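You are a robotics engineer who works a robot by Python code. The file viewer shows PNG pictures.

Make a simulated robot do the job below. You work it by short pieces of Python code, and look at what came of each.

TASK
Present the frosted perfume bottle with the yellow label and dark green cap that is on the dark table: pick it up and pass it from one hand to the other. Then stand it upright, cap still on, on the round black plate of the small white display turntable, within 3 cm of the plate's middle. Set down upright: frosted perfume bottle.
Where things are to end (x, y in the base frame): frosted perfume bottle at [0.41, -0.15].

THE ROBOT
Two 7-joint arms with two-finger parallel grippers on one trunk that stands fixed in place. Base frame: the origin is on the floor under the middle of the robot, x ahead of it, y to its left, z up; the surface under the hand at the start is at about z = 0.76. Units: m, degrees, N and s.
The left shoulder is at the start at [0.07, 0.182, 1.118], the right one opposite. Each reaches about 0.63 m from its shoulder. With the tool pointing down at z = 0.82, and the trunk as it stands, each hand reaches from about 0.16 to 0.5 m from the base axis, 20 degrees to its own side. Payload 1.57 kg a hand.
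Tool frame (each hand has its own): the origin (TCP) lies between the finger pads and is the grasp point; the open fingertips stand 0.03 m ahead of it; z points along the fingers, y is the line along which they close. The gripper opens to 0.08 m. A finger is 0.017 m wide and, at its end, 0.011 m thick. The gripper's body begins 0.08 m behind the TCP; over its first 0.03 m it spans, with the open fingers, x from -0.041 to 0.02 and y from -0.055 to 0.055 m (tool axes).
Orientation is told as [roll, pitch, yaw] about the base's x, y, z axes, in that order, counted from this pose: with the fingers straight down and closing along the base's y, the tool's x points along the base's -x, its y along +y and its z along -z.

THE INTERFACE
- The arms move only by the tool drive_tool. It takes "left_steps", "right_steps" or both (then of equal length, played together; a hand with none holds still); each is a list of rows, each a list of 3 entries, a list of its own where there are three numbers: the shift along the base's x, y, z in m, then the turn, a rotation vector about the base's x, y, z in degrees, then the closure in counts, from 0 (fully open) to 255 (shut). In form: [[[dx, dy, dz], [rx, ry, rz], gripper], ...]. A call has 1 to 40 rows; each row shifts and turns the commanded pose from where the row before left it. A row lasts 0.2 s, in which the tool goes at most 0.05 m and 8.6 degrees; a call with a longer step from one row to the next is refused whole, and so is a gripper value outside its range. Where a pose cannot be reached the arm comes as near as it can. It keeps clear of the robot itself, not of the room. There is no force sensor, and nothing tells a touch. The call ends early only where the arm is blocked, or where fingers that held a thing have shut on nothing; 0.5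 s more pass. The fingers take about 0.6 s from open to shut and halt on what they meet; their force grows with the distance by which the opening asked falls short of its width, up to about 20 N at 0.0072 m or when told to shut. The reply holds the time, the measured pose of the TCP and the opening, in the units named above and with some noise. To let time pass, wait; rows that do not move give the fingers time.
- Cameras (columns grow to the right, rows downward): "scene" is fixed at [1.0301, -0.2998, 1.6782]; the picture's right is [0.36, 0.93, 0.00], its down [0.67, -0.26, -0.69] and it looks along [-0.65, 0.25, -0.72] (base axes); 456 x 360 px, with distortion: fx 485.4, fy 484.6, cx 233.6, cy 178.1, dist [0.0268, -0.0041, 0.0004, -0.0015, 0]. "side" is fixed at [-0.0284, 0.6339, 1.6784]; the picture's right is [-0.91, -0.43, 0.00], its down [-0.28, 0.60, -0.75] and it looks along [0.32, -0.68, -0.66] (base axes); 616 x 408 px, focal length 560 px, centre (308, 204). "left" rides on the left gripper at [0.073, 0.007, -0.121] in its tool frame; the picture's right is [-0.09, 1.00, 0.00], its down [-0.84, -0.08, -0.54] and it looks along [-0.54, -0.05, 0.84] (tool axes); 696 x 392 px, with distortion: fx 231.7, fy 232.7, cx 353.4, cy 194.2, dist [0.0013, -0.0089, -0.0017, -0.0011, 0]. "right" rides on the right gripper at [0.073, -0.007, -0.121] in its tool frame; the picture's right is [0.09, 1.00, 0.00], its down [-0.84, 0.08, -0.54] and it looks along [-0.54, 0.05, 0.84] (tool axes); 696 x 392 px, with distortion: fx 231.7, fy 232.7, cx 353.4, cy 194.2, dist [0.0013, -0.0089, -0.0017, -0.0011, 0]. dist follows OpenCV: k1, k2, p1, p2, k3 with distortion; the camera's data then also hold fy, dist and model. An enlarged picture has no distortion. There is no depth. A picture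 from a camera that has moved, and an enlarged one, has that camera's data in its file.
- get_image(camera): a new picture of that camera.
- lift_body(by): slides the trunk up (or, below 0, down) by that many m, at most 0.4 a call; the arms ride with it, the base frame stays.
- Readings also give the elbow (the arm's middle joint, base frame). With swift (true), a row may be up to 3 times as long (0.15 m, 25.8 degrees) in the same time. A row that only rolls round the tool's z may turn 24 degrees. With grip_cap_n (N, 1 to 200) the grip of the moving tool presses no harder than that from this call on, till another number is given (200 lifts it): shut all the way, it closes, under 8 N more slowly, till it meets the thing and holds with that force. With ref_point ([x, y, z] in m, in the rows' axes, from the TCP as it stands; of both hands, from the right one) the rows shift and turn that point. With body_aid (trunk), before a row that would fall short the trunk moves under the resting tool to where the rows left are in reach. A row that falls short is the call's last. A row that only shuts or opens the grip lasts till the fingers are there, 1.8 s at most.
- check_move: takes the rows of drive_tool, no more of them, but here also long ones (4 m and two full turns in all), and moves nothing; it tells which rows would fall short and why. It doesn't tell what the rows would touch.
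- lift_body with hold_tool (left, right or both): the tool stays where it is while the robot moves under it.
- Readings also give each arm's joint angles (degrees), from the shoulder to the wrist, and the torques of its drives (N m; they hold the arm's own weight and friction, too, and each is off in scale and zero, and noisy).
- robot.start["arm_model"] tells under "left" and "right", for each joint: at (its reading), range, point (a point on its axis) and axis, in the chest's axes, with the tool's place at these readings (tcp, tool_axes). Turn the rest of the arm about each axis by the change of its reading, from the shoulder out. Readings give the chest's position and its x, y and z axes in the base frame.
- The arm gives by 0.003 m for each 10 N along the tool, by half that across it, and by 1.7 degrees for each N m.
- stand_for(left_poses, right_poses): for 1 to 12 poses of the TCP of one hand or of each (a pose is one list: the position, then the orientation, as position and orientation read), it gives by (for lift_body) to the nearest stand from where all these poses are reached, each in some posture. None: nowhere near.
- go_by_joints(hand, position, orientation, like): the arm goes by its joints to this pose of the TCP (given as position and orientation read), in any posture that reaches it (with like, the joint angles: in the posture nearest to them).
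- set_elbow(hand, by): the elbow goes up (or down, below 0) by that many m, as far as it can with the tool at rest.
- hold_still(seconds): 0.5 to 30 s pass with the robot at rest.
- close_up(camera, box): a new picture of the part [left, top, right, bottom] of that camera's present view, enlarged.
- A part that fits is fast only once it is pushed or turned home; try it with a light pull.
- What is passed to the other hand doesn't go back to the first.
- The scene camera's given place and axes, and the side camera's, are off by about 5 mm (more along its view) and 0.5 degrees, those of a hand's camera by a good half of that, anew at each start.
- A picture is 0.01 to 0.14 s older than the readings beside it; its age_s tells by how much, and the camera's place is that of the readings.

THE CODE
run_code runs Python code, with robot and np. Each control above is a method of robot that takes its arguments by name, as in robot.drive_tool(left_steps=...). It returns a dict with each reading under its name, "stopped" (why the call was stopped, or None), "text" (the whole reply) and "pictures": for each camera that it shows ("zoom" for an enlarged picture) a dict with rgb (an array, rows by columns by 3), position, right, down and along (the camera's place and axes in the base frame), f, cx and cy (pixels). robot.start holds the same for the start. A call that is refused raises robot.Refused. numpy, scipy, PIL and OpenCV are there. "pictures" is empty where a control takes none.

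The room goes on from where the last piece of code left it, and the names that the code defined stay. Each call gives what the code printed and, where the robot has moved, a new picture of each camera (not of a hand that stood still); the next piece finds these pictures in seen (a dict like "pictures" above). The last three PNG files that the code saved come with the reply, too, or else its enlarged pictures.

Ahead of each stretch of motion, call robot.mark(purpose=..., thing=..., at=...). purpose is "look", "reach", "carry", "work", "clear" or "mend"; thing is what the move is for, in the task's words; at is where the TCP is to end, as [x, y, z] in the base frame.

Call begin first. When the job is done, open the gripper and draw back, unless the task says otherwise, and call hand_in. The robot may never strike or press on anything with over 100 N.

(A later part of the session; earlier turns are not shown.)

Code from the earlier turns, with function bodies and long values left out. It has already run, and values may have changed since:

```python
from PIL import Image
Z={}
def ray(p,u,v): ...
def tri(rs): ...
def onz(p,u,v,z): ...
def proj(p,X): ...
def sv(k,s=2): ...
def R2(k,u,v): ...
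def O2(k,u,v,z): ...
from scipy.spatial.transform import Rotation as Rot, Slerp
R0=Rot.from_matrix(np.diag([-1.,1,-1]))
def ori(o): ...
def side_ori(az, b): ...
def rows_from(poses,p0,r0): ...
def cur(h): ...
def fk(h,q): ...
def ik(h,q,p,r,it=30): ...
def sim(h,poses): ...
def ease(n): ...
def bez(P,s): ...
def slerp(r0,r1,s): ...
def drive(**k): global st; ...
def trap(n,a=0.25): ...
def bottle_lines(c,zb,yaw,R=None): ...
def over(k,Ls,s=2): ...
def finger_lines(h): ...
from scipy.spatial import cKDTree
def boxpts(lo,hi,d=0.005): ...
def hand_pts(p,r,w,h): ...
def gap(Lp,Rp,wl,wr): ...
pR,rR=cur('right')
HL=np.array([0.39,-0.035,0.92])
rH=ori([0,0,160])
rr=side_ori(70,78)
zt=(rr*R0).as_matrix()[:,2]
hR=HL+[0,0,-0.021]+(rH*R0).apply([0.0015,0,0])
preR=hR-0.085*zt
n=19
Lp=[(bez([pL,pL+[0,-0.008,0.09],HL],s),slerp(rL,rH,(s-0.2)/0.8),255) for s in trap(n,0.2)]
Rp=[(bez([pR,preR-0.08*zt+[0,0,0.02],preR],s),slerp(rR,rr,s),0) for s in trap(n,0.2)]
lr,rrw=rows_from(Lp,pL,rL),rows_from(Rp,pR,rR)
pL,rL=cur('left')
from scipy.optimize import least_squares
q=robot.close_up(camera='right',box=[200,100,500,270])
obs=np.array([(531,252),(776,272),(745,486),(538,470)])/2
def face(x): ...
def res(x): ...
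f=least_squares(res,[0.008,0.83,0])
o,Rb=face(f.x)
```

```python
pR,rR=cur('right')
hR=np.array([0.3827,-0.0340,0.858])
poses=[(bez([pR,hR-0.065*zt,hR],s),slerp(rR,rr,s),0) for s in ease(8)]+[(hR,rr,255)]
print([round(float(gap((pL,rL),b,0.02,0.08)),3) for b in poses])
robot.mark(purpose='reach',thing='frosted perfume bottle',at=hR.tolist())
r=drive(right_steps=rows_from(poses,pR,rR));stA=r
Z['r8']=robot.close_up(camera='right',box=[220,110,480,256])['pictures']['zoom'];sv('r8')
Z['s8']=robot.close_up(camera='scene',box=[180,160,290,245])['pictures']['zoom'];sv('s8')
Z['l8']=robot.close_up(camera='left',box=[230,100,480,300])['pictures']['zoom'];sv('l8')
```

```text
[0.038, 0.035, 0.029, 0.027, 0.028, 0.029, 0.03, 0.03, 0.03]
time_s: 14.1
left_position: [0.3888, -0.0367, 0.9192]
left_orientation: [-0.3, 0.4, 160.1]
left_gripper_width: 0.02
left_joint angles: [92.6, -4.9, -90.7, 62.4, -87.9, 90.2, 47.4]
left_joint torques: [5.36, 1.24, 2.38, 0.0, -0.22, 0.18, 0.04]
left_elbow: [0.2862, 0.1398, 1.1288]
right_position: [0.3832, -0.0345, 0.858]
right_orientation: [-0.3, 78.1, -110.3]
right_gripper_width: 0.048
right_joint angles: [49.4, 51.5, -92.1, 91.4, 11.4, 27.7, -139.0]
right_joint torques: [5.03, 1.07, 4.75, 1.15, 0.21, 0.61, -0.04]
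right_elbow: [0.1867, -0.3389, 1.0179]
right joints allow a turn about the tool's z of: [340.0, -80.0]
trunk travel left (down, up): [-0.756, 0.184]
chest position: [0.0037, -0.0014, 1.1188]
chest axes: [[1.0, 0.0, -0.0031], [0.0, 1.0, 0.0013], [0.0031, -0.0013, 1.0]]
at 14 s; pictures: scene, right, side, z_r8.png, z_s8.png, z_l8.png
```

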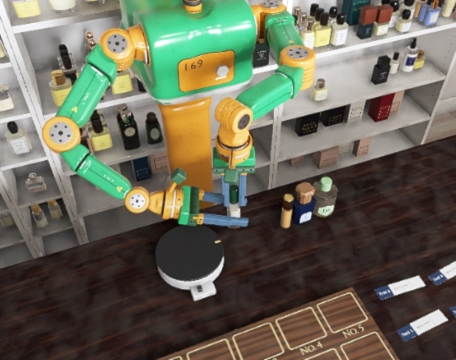

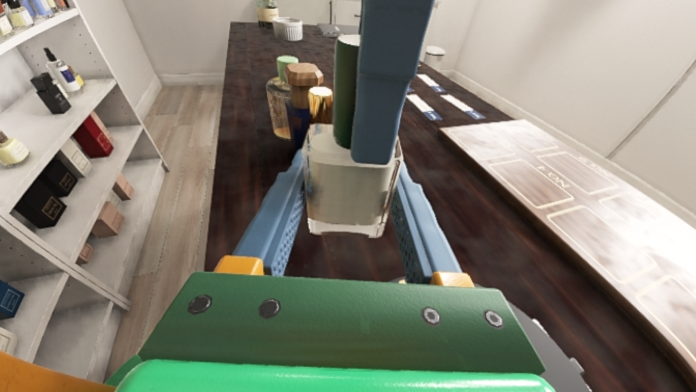

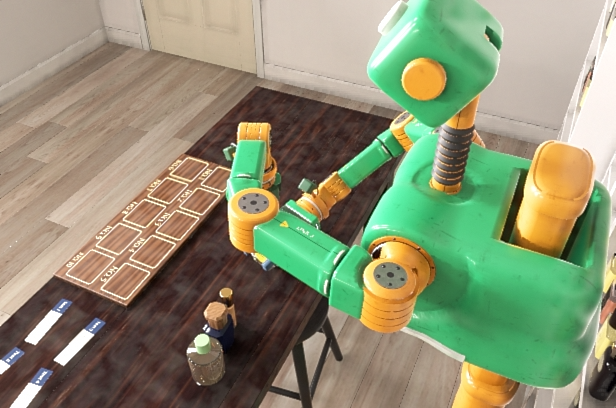

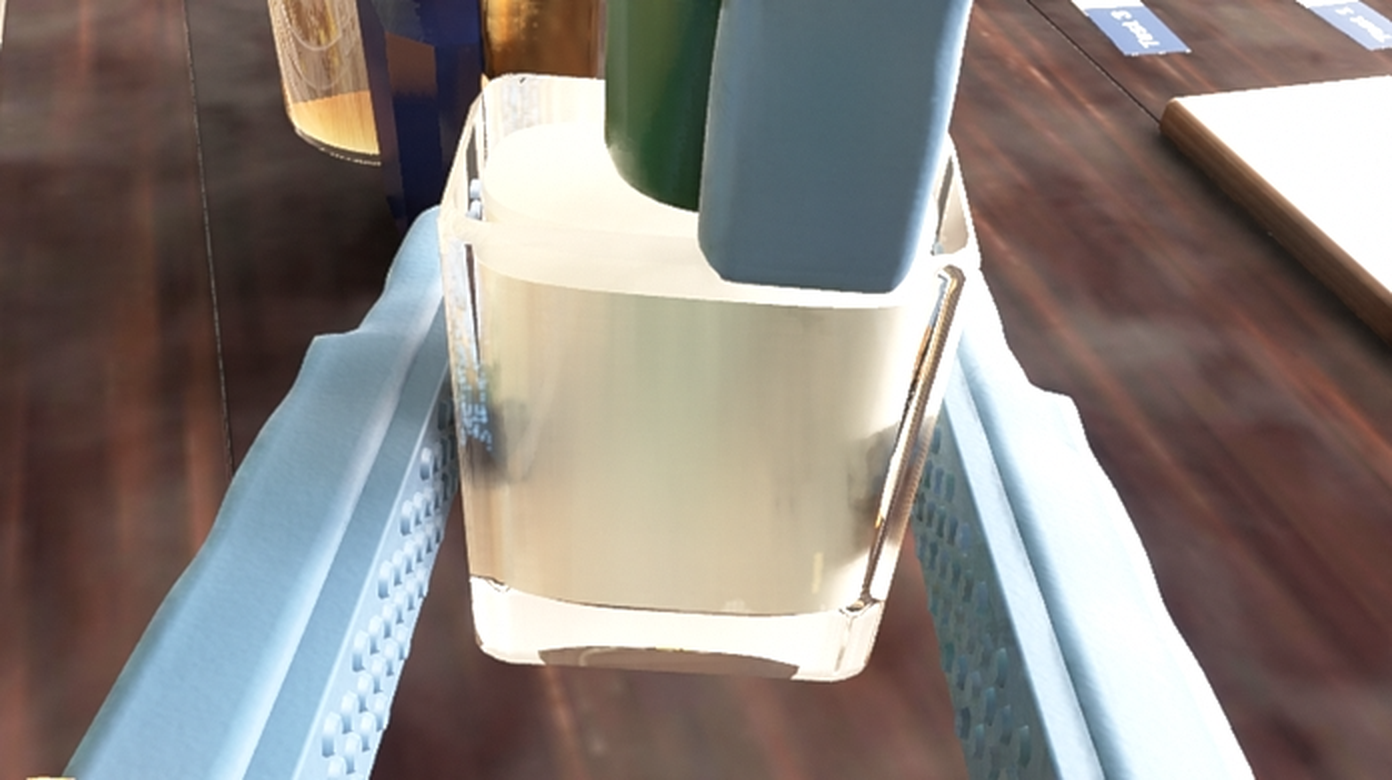

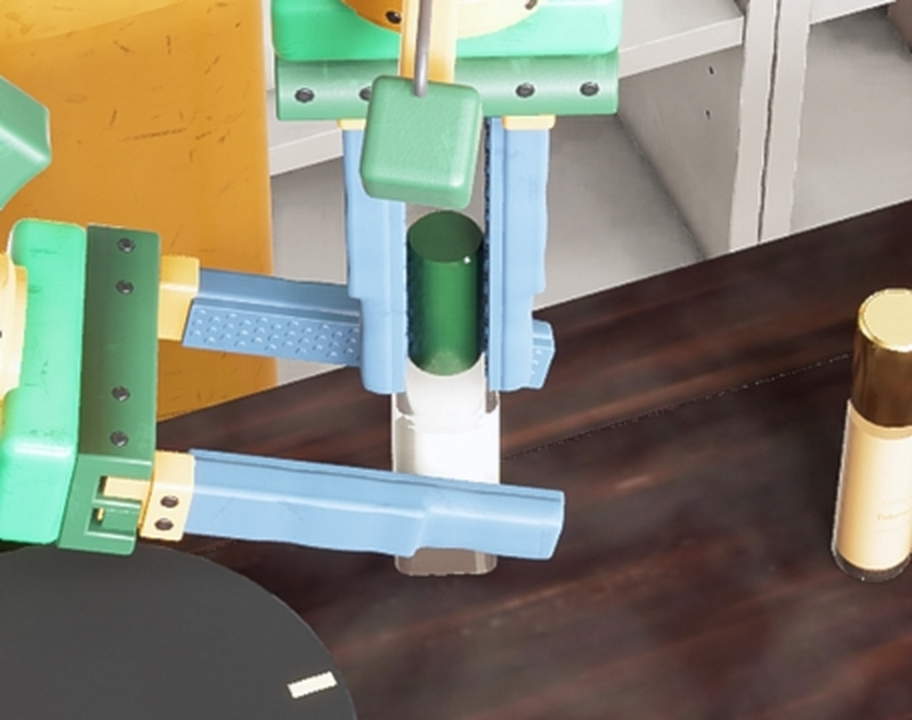

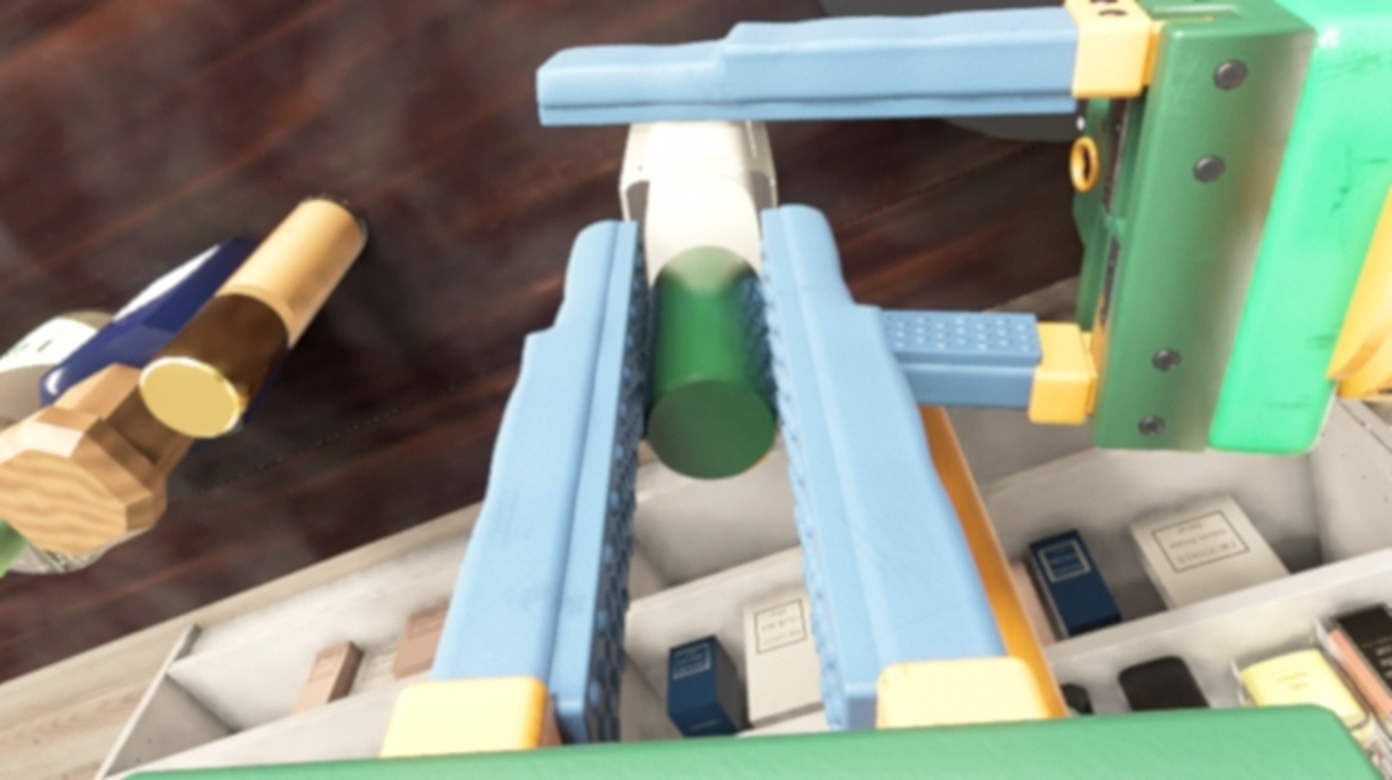

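```python
import cv2
bx=[290,140,420,245]
Z['ra']=robot.close_up(camera='right',box=bx)['pictures']['zoom']
robot.mark(purpose='mend',thing='frosted perfume bottle',at=[0.383,-0.034,0.8605])
r=drive(right_steps=[[[0,0,0.0025],[0,0,0],255]])
Z['rb']=robot.close_up(camera='right',box=bx)['pictures']['zoom']
a=cv2.cvtColor(Z['ra']['rgb'],cv2.COLOR_RGB2GRAY);b=cv2.cvtColor(Z['rb']['rgb'],cv2.COLOR_RGB2GRAY)
sv('ra');sv('rb')
Image.fromarray(np.dstack([a,b,b])).resize((1392,780)).save('diff.png')
```

```text
time_s: 14.7
left_position: [0.3898, -0.0363, 0.9215]
left_orientation: [-0.2, 0.4, 160.1]
left_gripper_width: 0.02
left_joint angles: [92.8, -4.9, -90.5, 62.3, -87.8, 90.4, 47.3]
left_joint torques: [4.45, 0.8, 1.38, 0.44, -0.11, 0.4, 0.01]
left_elbow: [0.2847, 0.1415, 1.1311]
right_position: [0.3822, -0.0351, 0.8599]
right_orientation: [-0.2, 78.0, -110.1]
right_gripper_width: 0.048
right_joint angles: [49.7, 51.7, -92.2, 91.8, 11.3, 27.5, -138.7]
right_joint torques: [5.88, 1.34, 7.52, 2.15, 0.63, 0.95, -0.02]
right_elbow: [0.1867, -0.3433, 1.019]
right joints allow a turn about the tool's z of: [340.0, -90.0]
trunk travel left (down, up): [-0.756, 0.184]
chest position: [0.0038, -0.0014, 1.1188]
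chest axes: [[1.0, 0.0, -0.0031], [0.0, 1.0, 0.0013], [0.0031, -0.0013, 1.0]]
at 15 s; pictures: scene, side, z_ra.png, z_rb.png, diff.png
```

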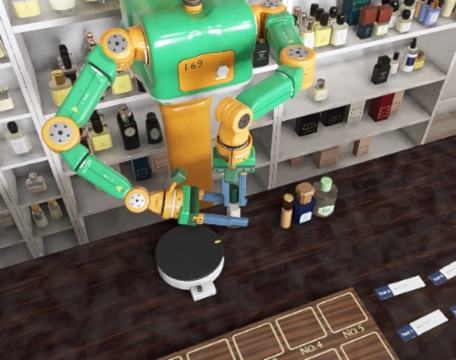

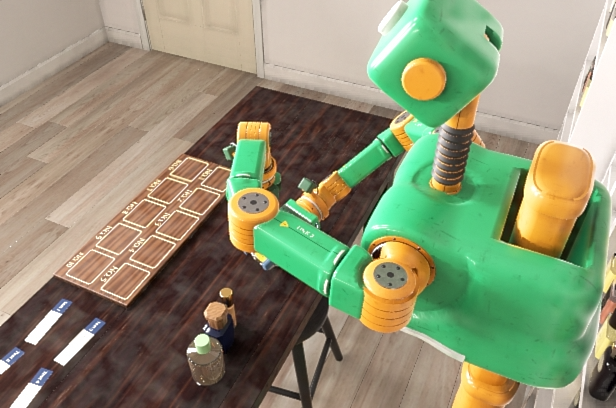

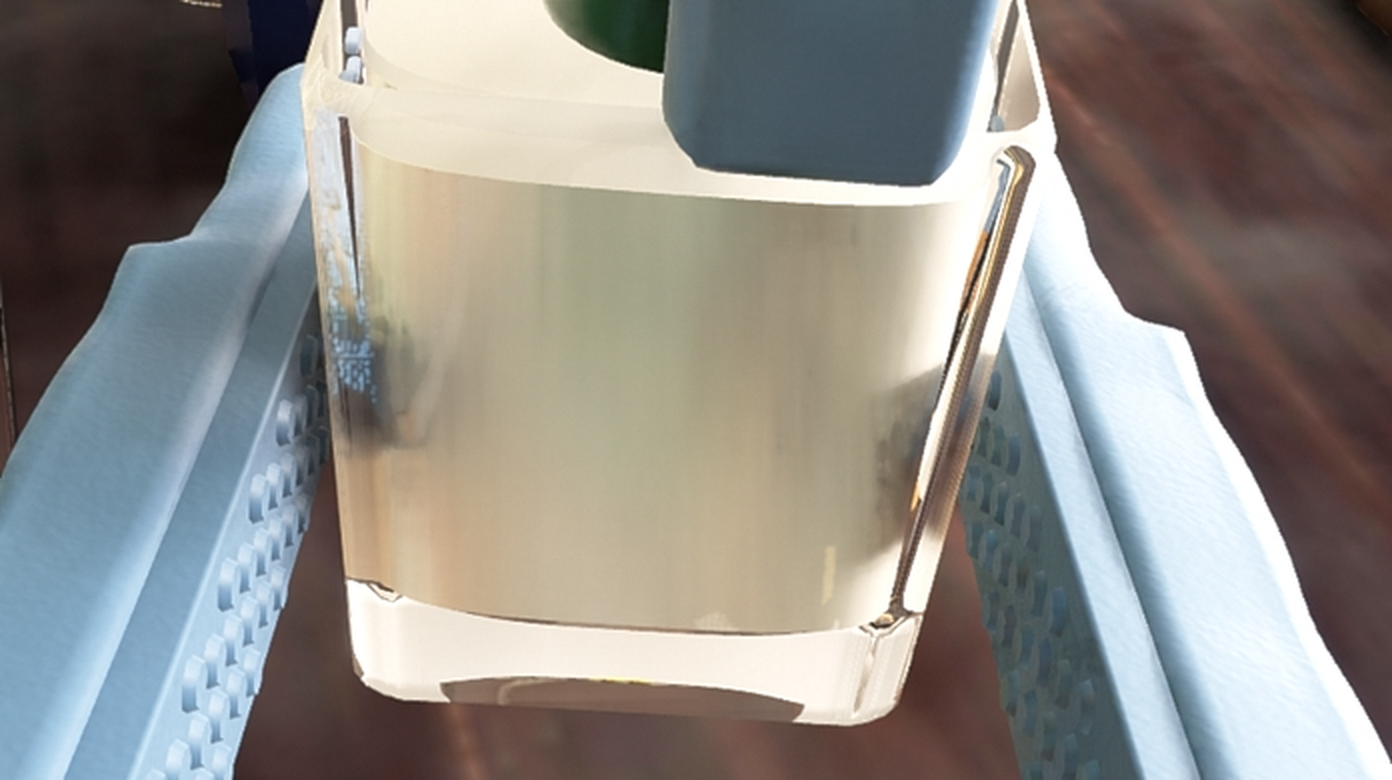

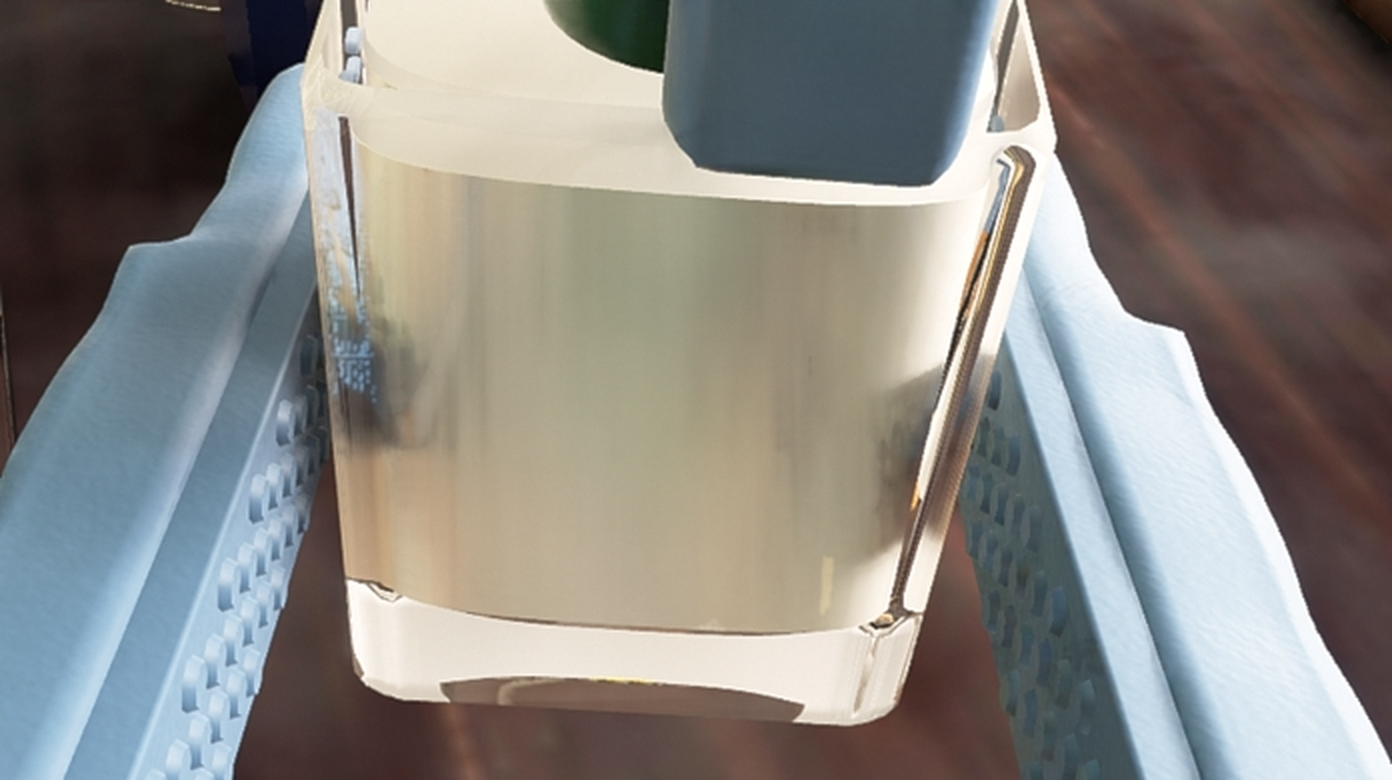

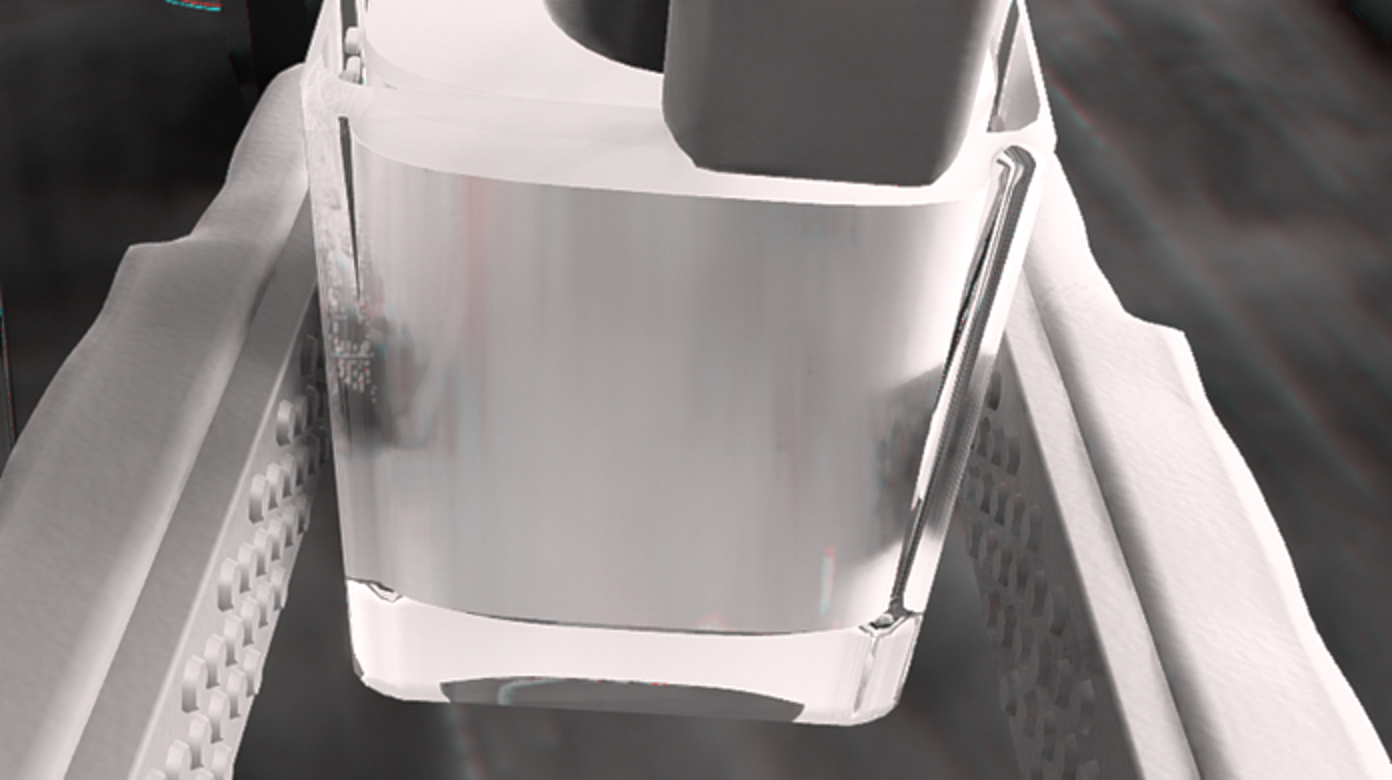

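```python
pL,rL=cur('left');pR,rR=cur('right')
endL=np.array([0.39,0.09,1.02])
poses=[(pL,rL,0)]+[(bez([pL,pL+[0,0,0.07],pL+[0,0.0,0.1],endL],s),rL,0) for s in trap(9,0.3)]
print([round(float(gap(a,(pR,rR),0.08,0.048)),3) for a in poses])
lrows=rows_from(poses,pL,rL)
print(max(np.linalg.norm(x[0]) for x in lrows),robot.check_move(left_steps=lrows)['text'])
robot.mark(purpose='clear',thing='frosted perfume bottle',at=endL.tolist())
r=drive(left_steps=lrows)
Z['r9']=robot.close_up(camera='right',box=[150,20,550,260])['pictures']['zoom'];sv('r9')
if r['stopped'] is None and r['right_gripper_width']>0.045:
    pR,rR=cur('right');ov=np.array([0.410,-0.151,0.848])
    poses=[(bez([pR,np.r_[ov[:2],0.885],ov],s),rR,255) for s in ease(8)]
    robot.mark(purpose='carry',thing='frosted perfume bottle',at=[0.41,-0.151,0.831])
    r=drive(right_steps=rows_from(poses,pR,rR))
    Z['r10']=robot.close_up(camera='right',box=[150,20,550,260])['pictures']['zoom'];sv('r10')
    Z['s10']=robot.close_up(camera='scene',box=[135,190,245,300])['pictures']['zoom'];sv('s10')
```

```text
[0.013, 0.018, 0.026, 0.034, 0.041, 0.055, 0.08, 0.115, 0.13, 0.132]
0.03674431751917744 every row is in reach
time_s: 17.6
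left_position: [0.3892, 0.09, 1.0169]
left_orientation: [-0.1, 0.3, 160.0]
left_gripper_width: 0.08
left_joint angles: [107.2, 24.3, -87.0, 83.1, -75.9, 101.4, 40.7]
left_joint torques: [5.32, 0.53, 2.39, -0.69, 0.03, 0.02, 0.01]
left_elbow: [0.2663, 0.2498, 1.1803]
right_position: [0.3818, -0.0343, 0.8607]
right_orientation: [0.3, 78.0, -109.7]
right_gripper_width: 0.0479
right_joint angles: [49.5, 51.6, -92.0, 91.5, 11.3, 27.8, -138.9]
right_joint torques: [4.69, 1.67, 5.39, 2.17, 0.33, 0.6, 0.05]
right_elbow: [0.1884, -0.3385, 1.0207]
left joints allow a turn about the tool's z of: [210.0, -150.0]
trunk travel left (down, up): [-0.756, 0.184]
chest position: [0.004, -0.0013, 1.1187]
chest axes: [[1.0, 0.0, -0.0032], [0.0, 1.0, 0.0006], [0.0032, -0.0006, 1.0]]
time_s: 19.7
left_position: [0.3892, 0.0896, 1.0171]
left_orientation: [-0.3, 0.3, 160.0]
left_gripper_width: 0.08
left_joint angles: [107.3, 24.2, -87.0, 83.1, -75.8, 101.5, 40.8]
left_joint torques: [5.02, 0.04, 2.76, -0.56, -0.03, -0.01, 0.05]
left_elbow: [0.2663, 0.2498, 1.1803]
right_position: [0.4109, -0.152, 0.8478]
right_orientation: [0.2, 78.0, -109.8]
right_gripper_width: 0.0479
right_joint angles: [51.2, 53.2, -93.1, 59.5, 6.3, 61.1, -130.9]
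right_joint torques: [5.14, 2.29, 4.89, 0.17, 0.9, 0.58, 0.02]
right_elbow: [0.185, -0.3442, 1.0237]
right joints allow a turn about the tool's z of: [320.0, -50.0]
trunk travel left (down, up): [-0.756, 0.184]
chest position: [0.0032, -0.0011, 1.1191]
chest axes: [[1.0, 0.0, -0.0032], [0.0, 1.0, 0.001], [0.0032, -0.001, 1.0]]
at 20 s; pictures: scene, right, left, side, z_r9.png, z_r10.png, z_s10.png
```

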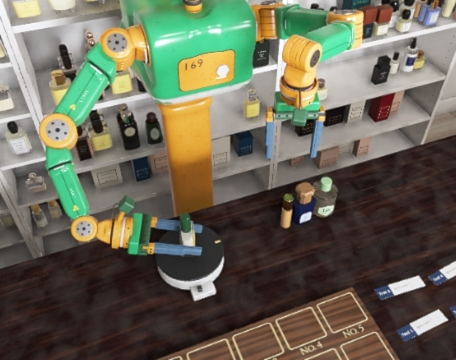

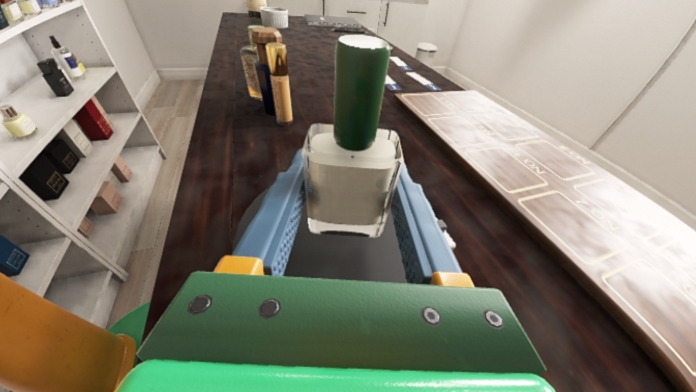

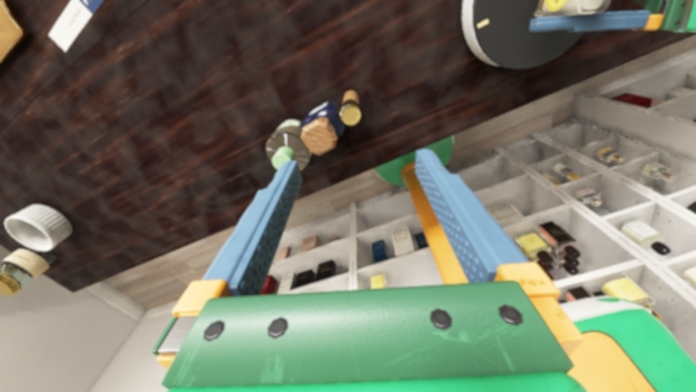

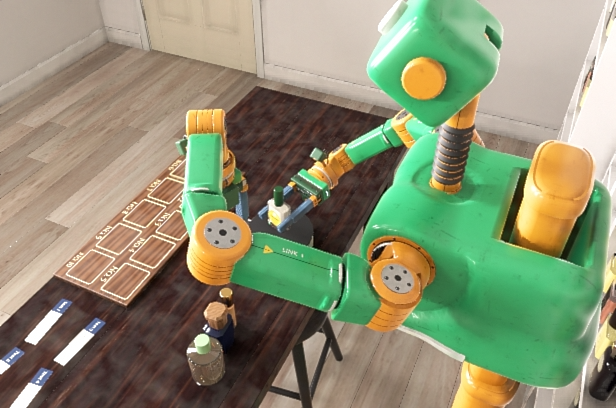

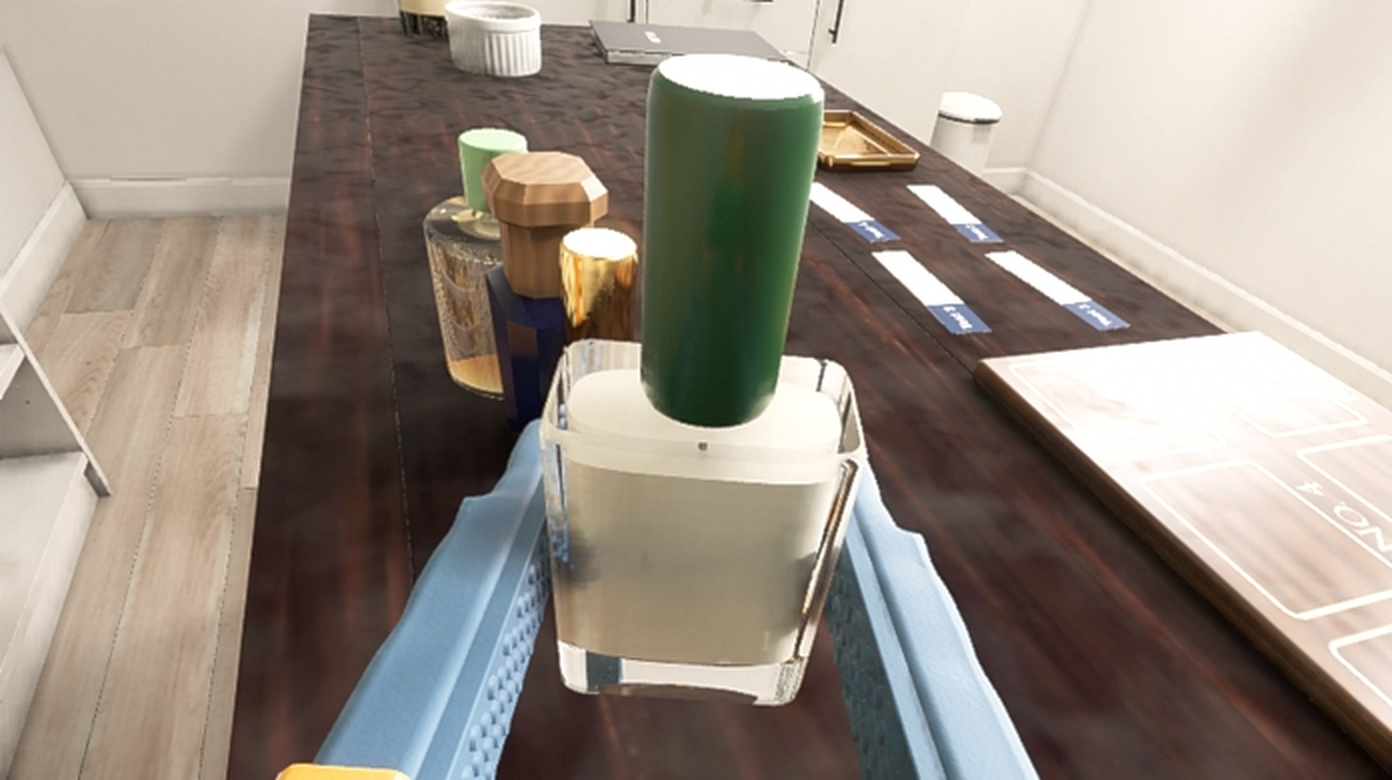

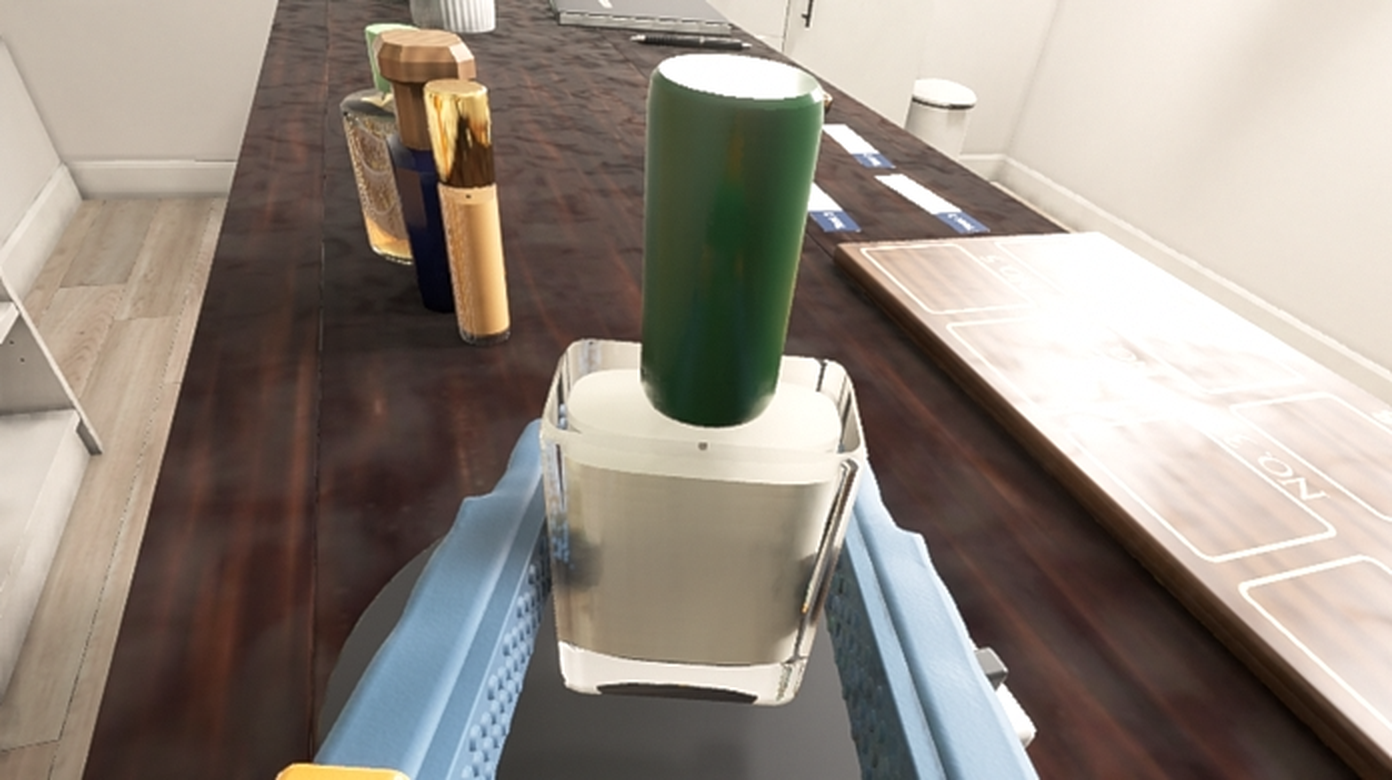

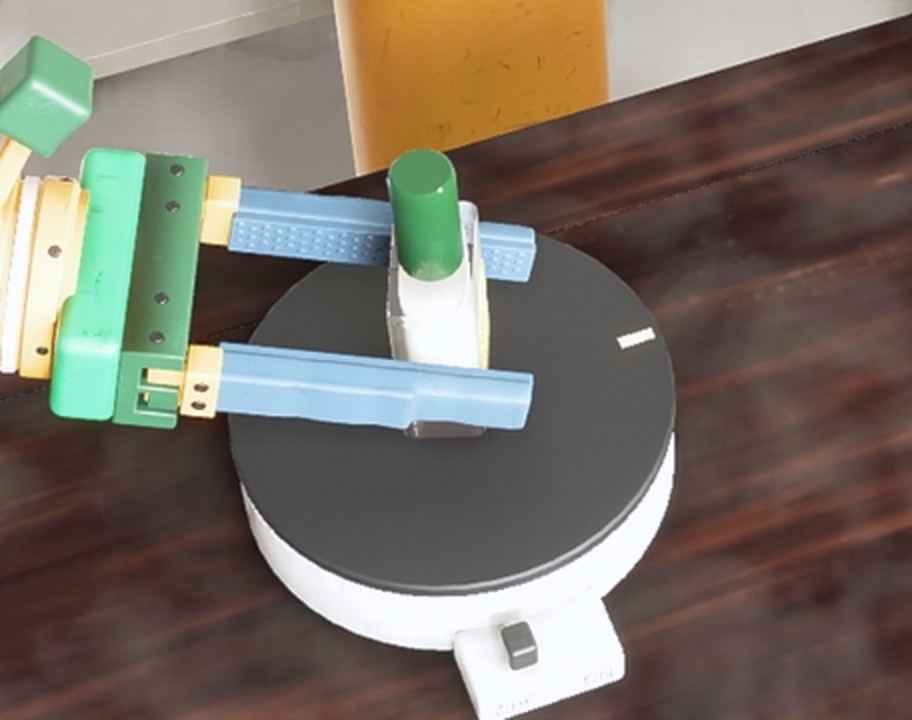

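```python
Z['l11']=robot.close_up(camera='left',box=[450,0,630,100])['pictures']['zoom']
print(tri([R2('rightT',933,425),R2('r5',811,628)]))
print(tri([R2('rightT',933,425),R2('r5',811,628),R2('leftT',894,387)]))
print(tri([R2('leftT',894,387),R2('r5',811,628)]))
pR,rR=cur('right')
# bottom near edge & cap top in the right camera
u=np.array([np.cos(np.radians(70)),np.sin(np.radians(70)),0])
for nm,(a,b),off in (('bottom near edge',(678,701),-0.0125),('cap top',(736,76),0),('shoulder far edge',(810,356),0.0125)):
    o,d=R2('r10',a,b);t=((pR+off*u-o)@u)/(d@u);print(nm,o+t*d-pR)
# scene camera, relative to the plate mark / start cap
Z['sd11']=robot.close_up(camera='side',box=[235,170,345,250])['pictures']['zoom'];sv('sd11');sv('l11')
print('cap scene',O2('s10',422,172,0.92),'vs start offset',O2('scene2',430,167,0.864)-np.r_[0.402,0.0525,0.864])
```

```text
(array([ 0.4052, -0.0896,  0.8119]), [0.0002, 0.0002])
(array([ 0.4083, -0.0851,  0.8023]), [0.0016, 0.0012, 0.0006])
(array([ 0.4088, -0.0843,  0.8031]), [0.0, 0.0])
bottom near edge [-0.006  -0.0111 -0.0346]
cap top [-0.0026  0.0009  0.0745]
shoulder far edge [0.0185 0.0066 0.0328]
cap scene [ 0.4136 -0.1649  0.92  ] vs start offset [-0.0002 -0.0136  0.    ]
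at 20 s; pictures: z_sd11.png, z_l11.png
```

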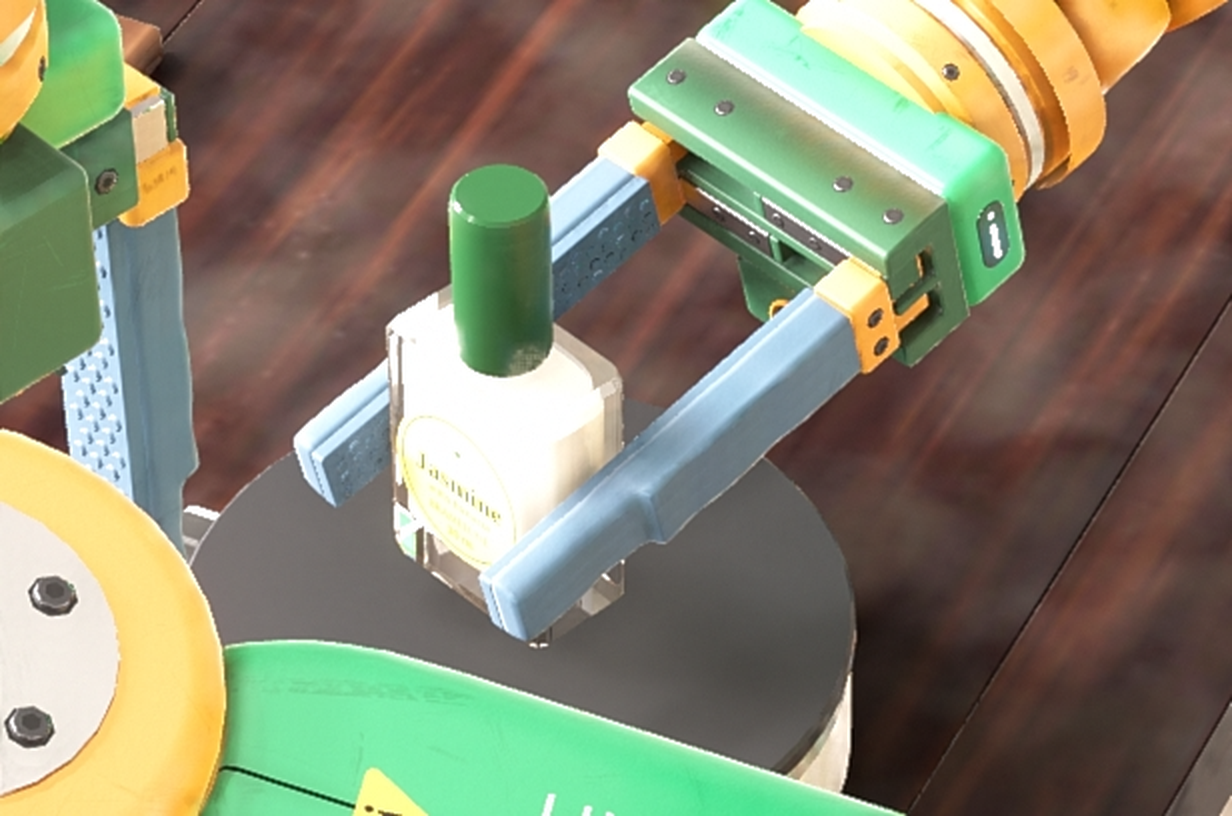

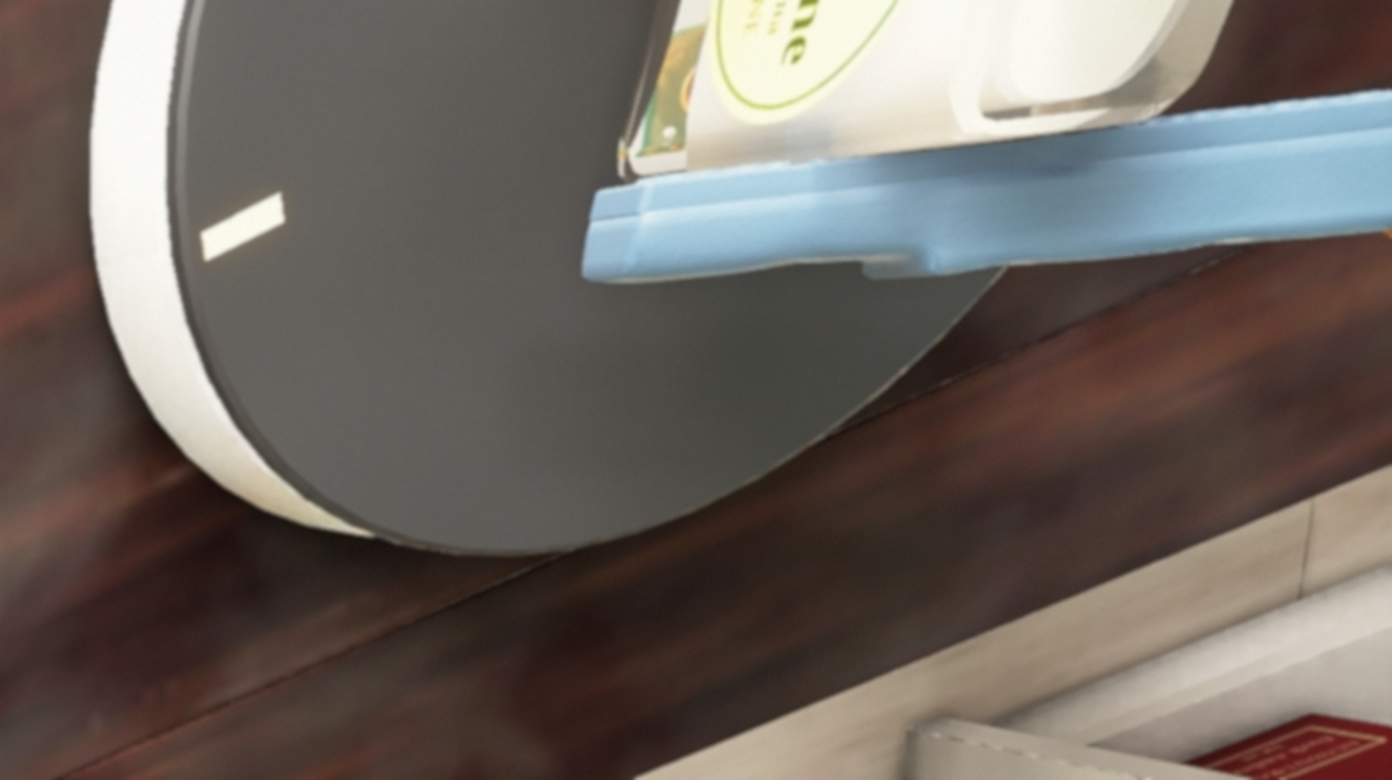

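```python
cn=tri([R2('s10',422,172),R2('sd11',499,194)]);c0=tri([R2('scene2',430,167),R2('side',645,91)]);print('cap now',cn,'cap start',c0)
def circ(k,pts,z):
    P=np.array([O2(k,a,b,z) for a,b in pts])[:,:2]
    c=np.linalg.lstsq(np.c_[2*P,np.ones(len(P))],(P**2).sum(1),rcond=None)[0];return c[:2],np.sqrt(c[2]+c[0]**2+c[1]**2)
sp=[(460,95),(188,330),(714,290),(440,527),(270,160),(640,155),(642,443),(258,468)]
dp=[(192,564),(235,493),(290,455),(650,403),(770,461),(825,520),(850,580)]
offs=O2('sd11',499,194,cn[0][2])-O2('s10',422,172,cn[0][2]);print(offs)
for z in (0.79,0.795,0.80,0.805):
    c,rad=circ('sceneT',sp,z);P=np.array([O2('sd11',a,b,z) for a,b in dp])[:,:2]
    f=least_squares(lambda x:np.linalg.norm(P-x,axis=1)-rad,c);print(z,c,rad,f.x-c-offs[:2],abs(f.fun).max())
print('mark L+scene',tri([R2('l11',243,227),R2('s10',636,338)]))
# bottle height from the start scene picture: base rectangle centre under the cap centre
ct=O2('scene2',430,167,0.864)
for z in (0.754,0.757,0.76): print(z,(O2('scene2',541,570,z)+O2('scene2',250,540,z))/2-ct)
```

```text
cap now (array([ 0.4121, -0.1624,  0.9153]), [0.0026, 0.0026]) cap start (array([0.4018, 0.0428, 0.8603]), [0.0036, 0.0036])
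[0.0034 0.0044 0.    ]
0.79 [ 0.4059 -0.1621] 0.07504848277046547 [ 0.0064 -0.0055] 0.0009216760897806792
0.795 [ 0.4094 -0.1629] 0.07462600763665189 [ 0.0004 -0.0003] 0.0009165111553117999
0.8 [ 0.4129 -0.1636] 0.0742035325028397 [-0.0056  0.005 ] 0.0009113447106250394
0.805 [ 0.4165 -0.1644] 0.07378105736902864 [-0.0116  0.0102] 0.0009061800072177328
mark L+scene (array([ 0.4074, -0.0946,  0.7912]), [0.0012, 0.0012])
0.754 [-0.0015  0.0008 -0.11  ]
0.757 [ 0.0005 -0.0003 -0.107 ]
0.76 [ 0.0026 -0.0014 -0.104 ]
at 20 s; pictures: none, as the robot has not moved
```

```python
pR,rR=cur('right');tg=pR+[-0.0015,0,-0.0133]
robot.mark(purpose='carry',thing='frosted perfume bottle',at=tg.round(4).tolist())
r=drive(right_steps=rows_from([(pR+(tg-pR)*s,rR,255) for s in (0.3,0.65,0.88,1)],pR,rR))
Z['r12']=robot.close_up(camera='right',box=[150,20,550,260])['pictures']['zoom'];sv('r12')
Z['sd12']=robot.close_up(camera='side',box=[235,170,345,250])['pictures']['zoom'];sv('sd12')
Z['s12']=robot.close_up(camera='scene',box=[135,190,245,300])['pictures']['zoom'];sv('s12')
```

```text
time_s: 20.7
left_position: [0.3889, 0.0901, 1.0172]
left_orientation: [-0.2, 0.3, 160.0]
left_gripper_width: 0.08
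left_joint angles: [107.3, 24.2, -87.0, 83.0, -75.9, 101.5, 40.7]
left_joint torques: [4.73, 0.01, 2.77, -0.52, -0.06, -0.03, 0.01]
left_elbow: [0.2663, 0.2498, 1.1803]
right_position: [0.4094, -0.1519, 0.8355]
right_orientation: [0.0, 78.2, -110.0]
right_gripper_width: 0.0479
right_joint angles: [49.3, 50.5, -92.6, 54.6, 6.6, 63.4, -132.2]
right_joint torques: [2.91, 1.94, 2.2, -0.64, -0.14, 0.17, -0.04]
right_elbow: [0.1873, -0.3361, 1.0168]
right joints allow a turn about the tool's z of: [320.0, -50.0]
trunk travel left (down, up): [-0.756, 0.184]
chest position: [0.0033, -0.0012, 1.1195]
chest axes: [[1.0, 0.0001, -0.0027], [-0.0001, 1.0, 0.0005], [0.0027, -0.0005, 1.0]]
at 21 s; pictures: scene, right, side, z_r12.png, z_sd12.png, z_s12.png
```

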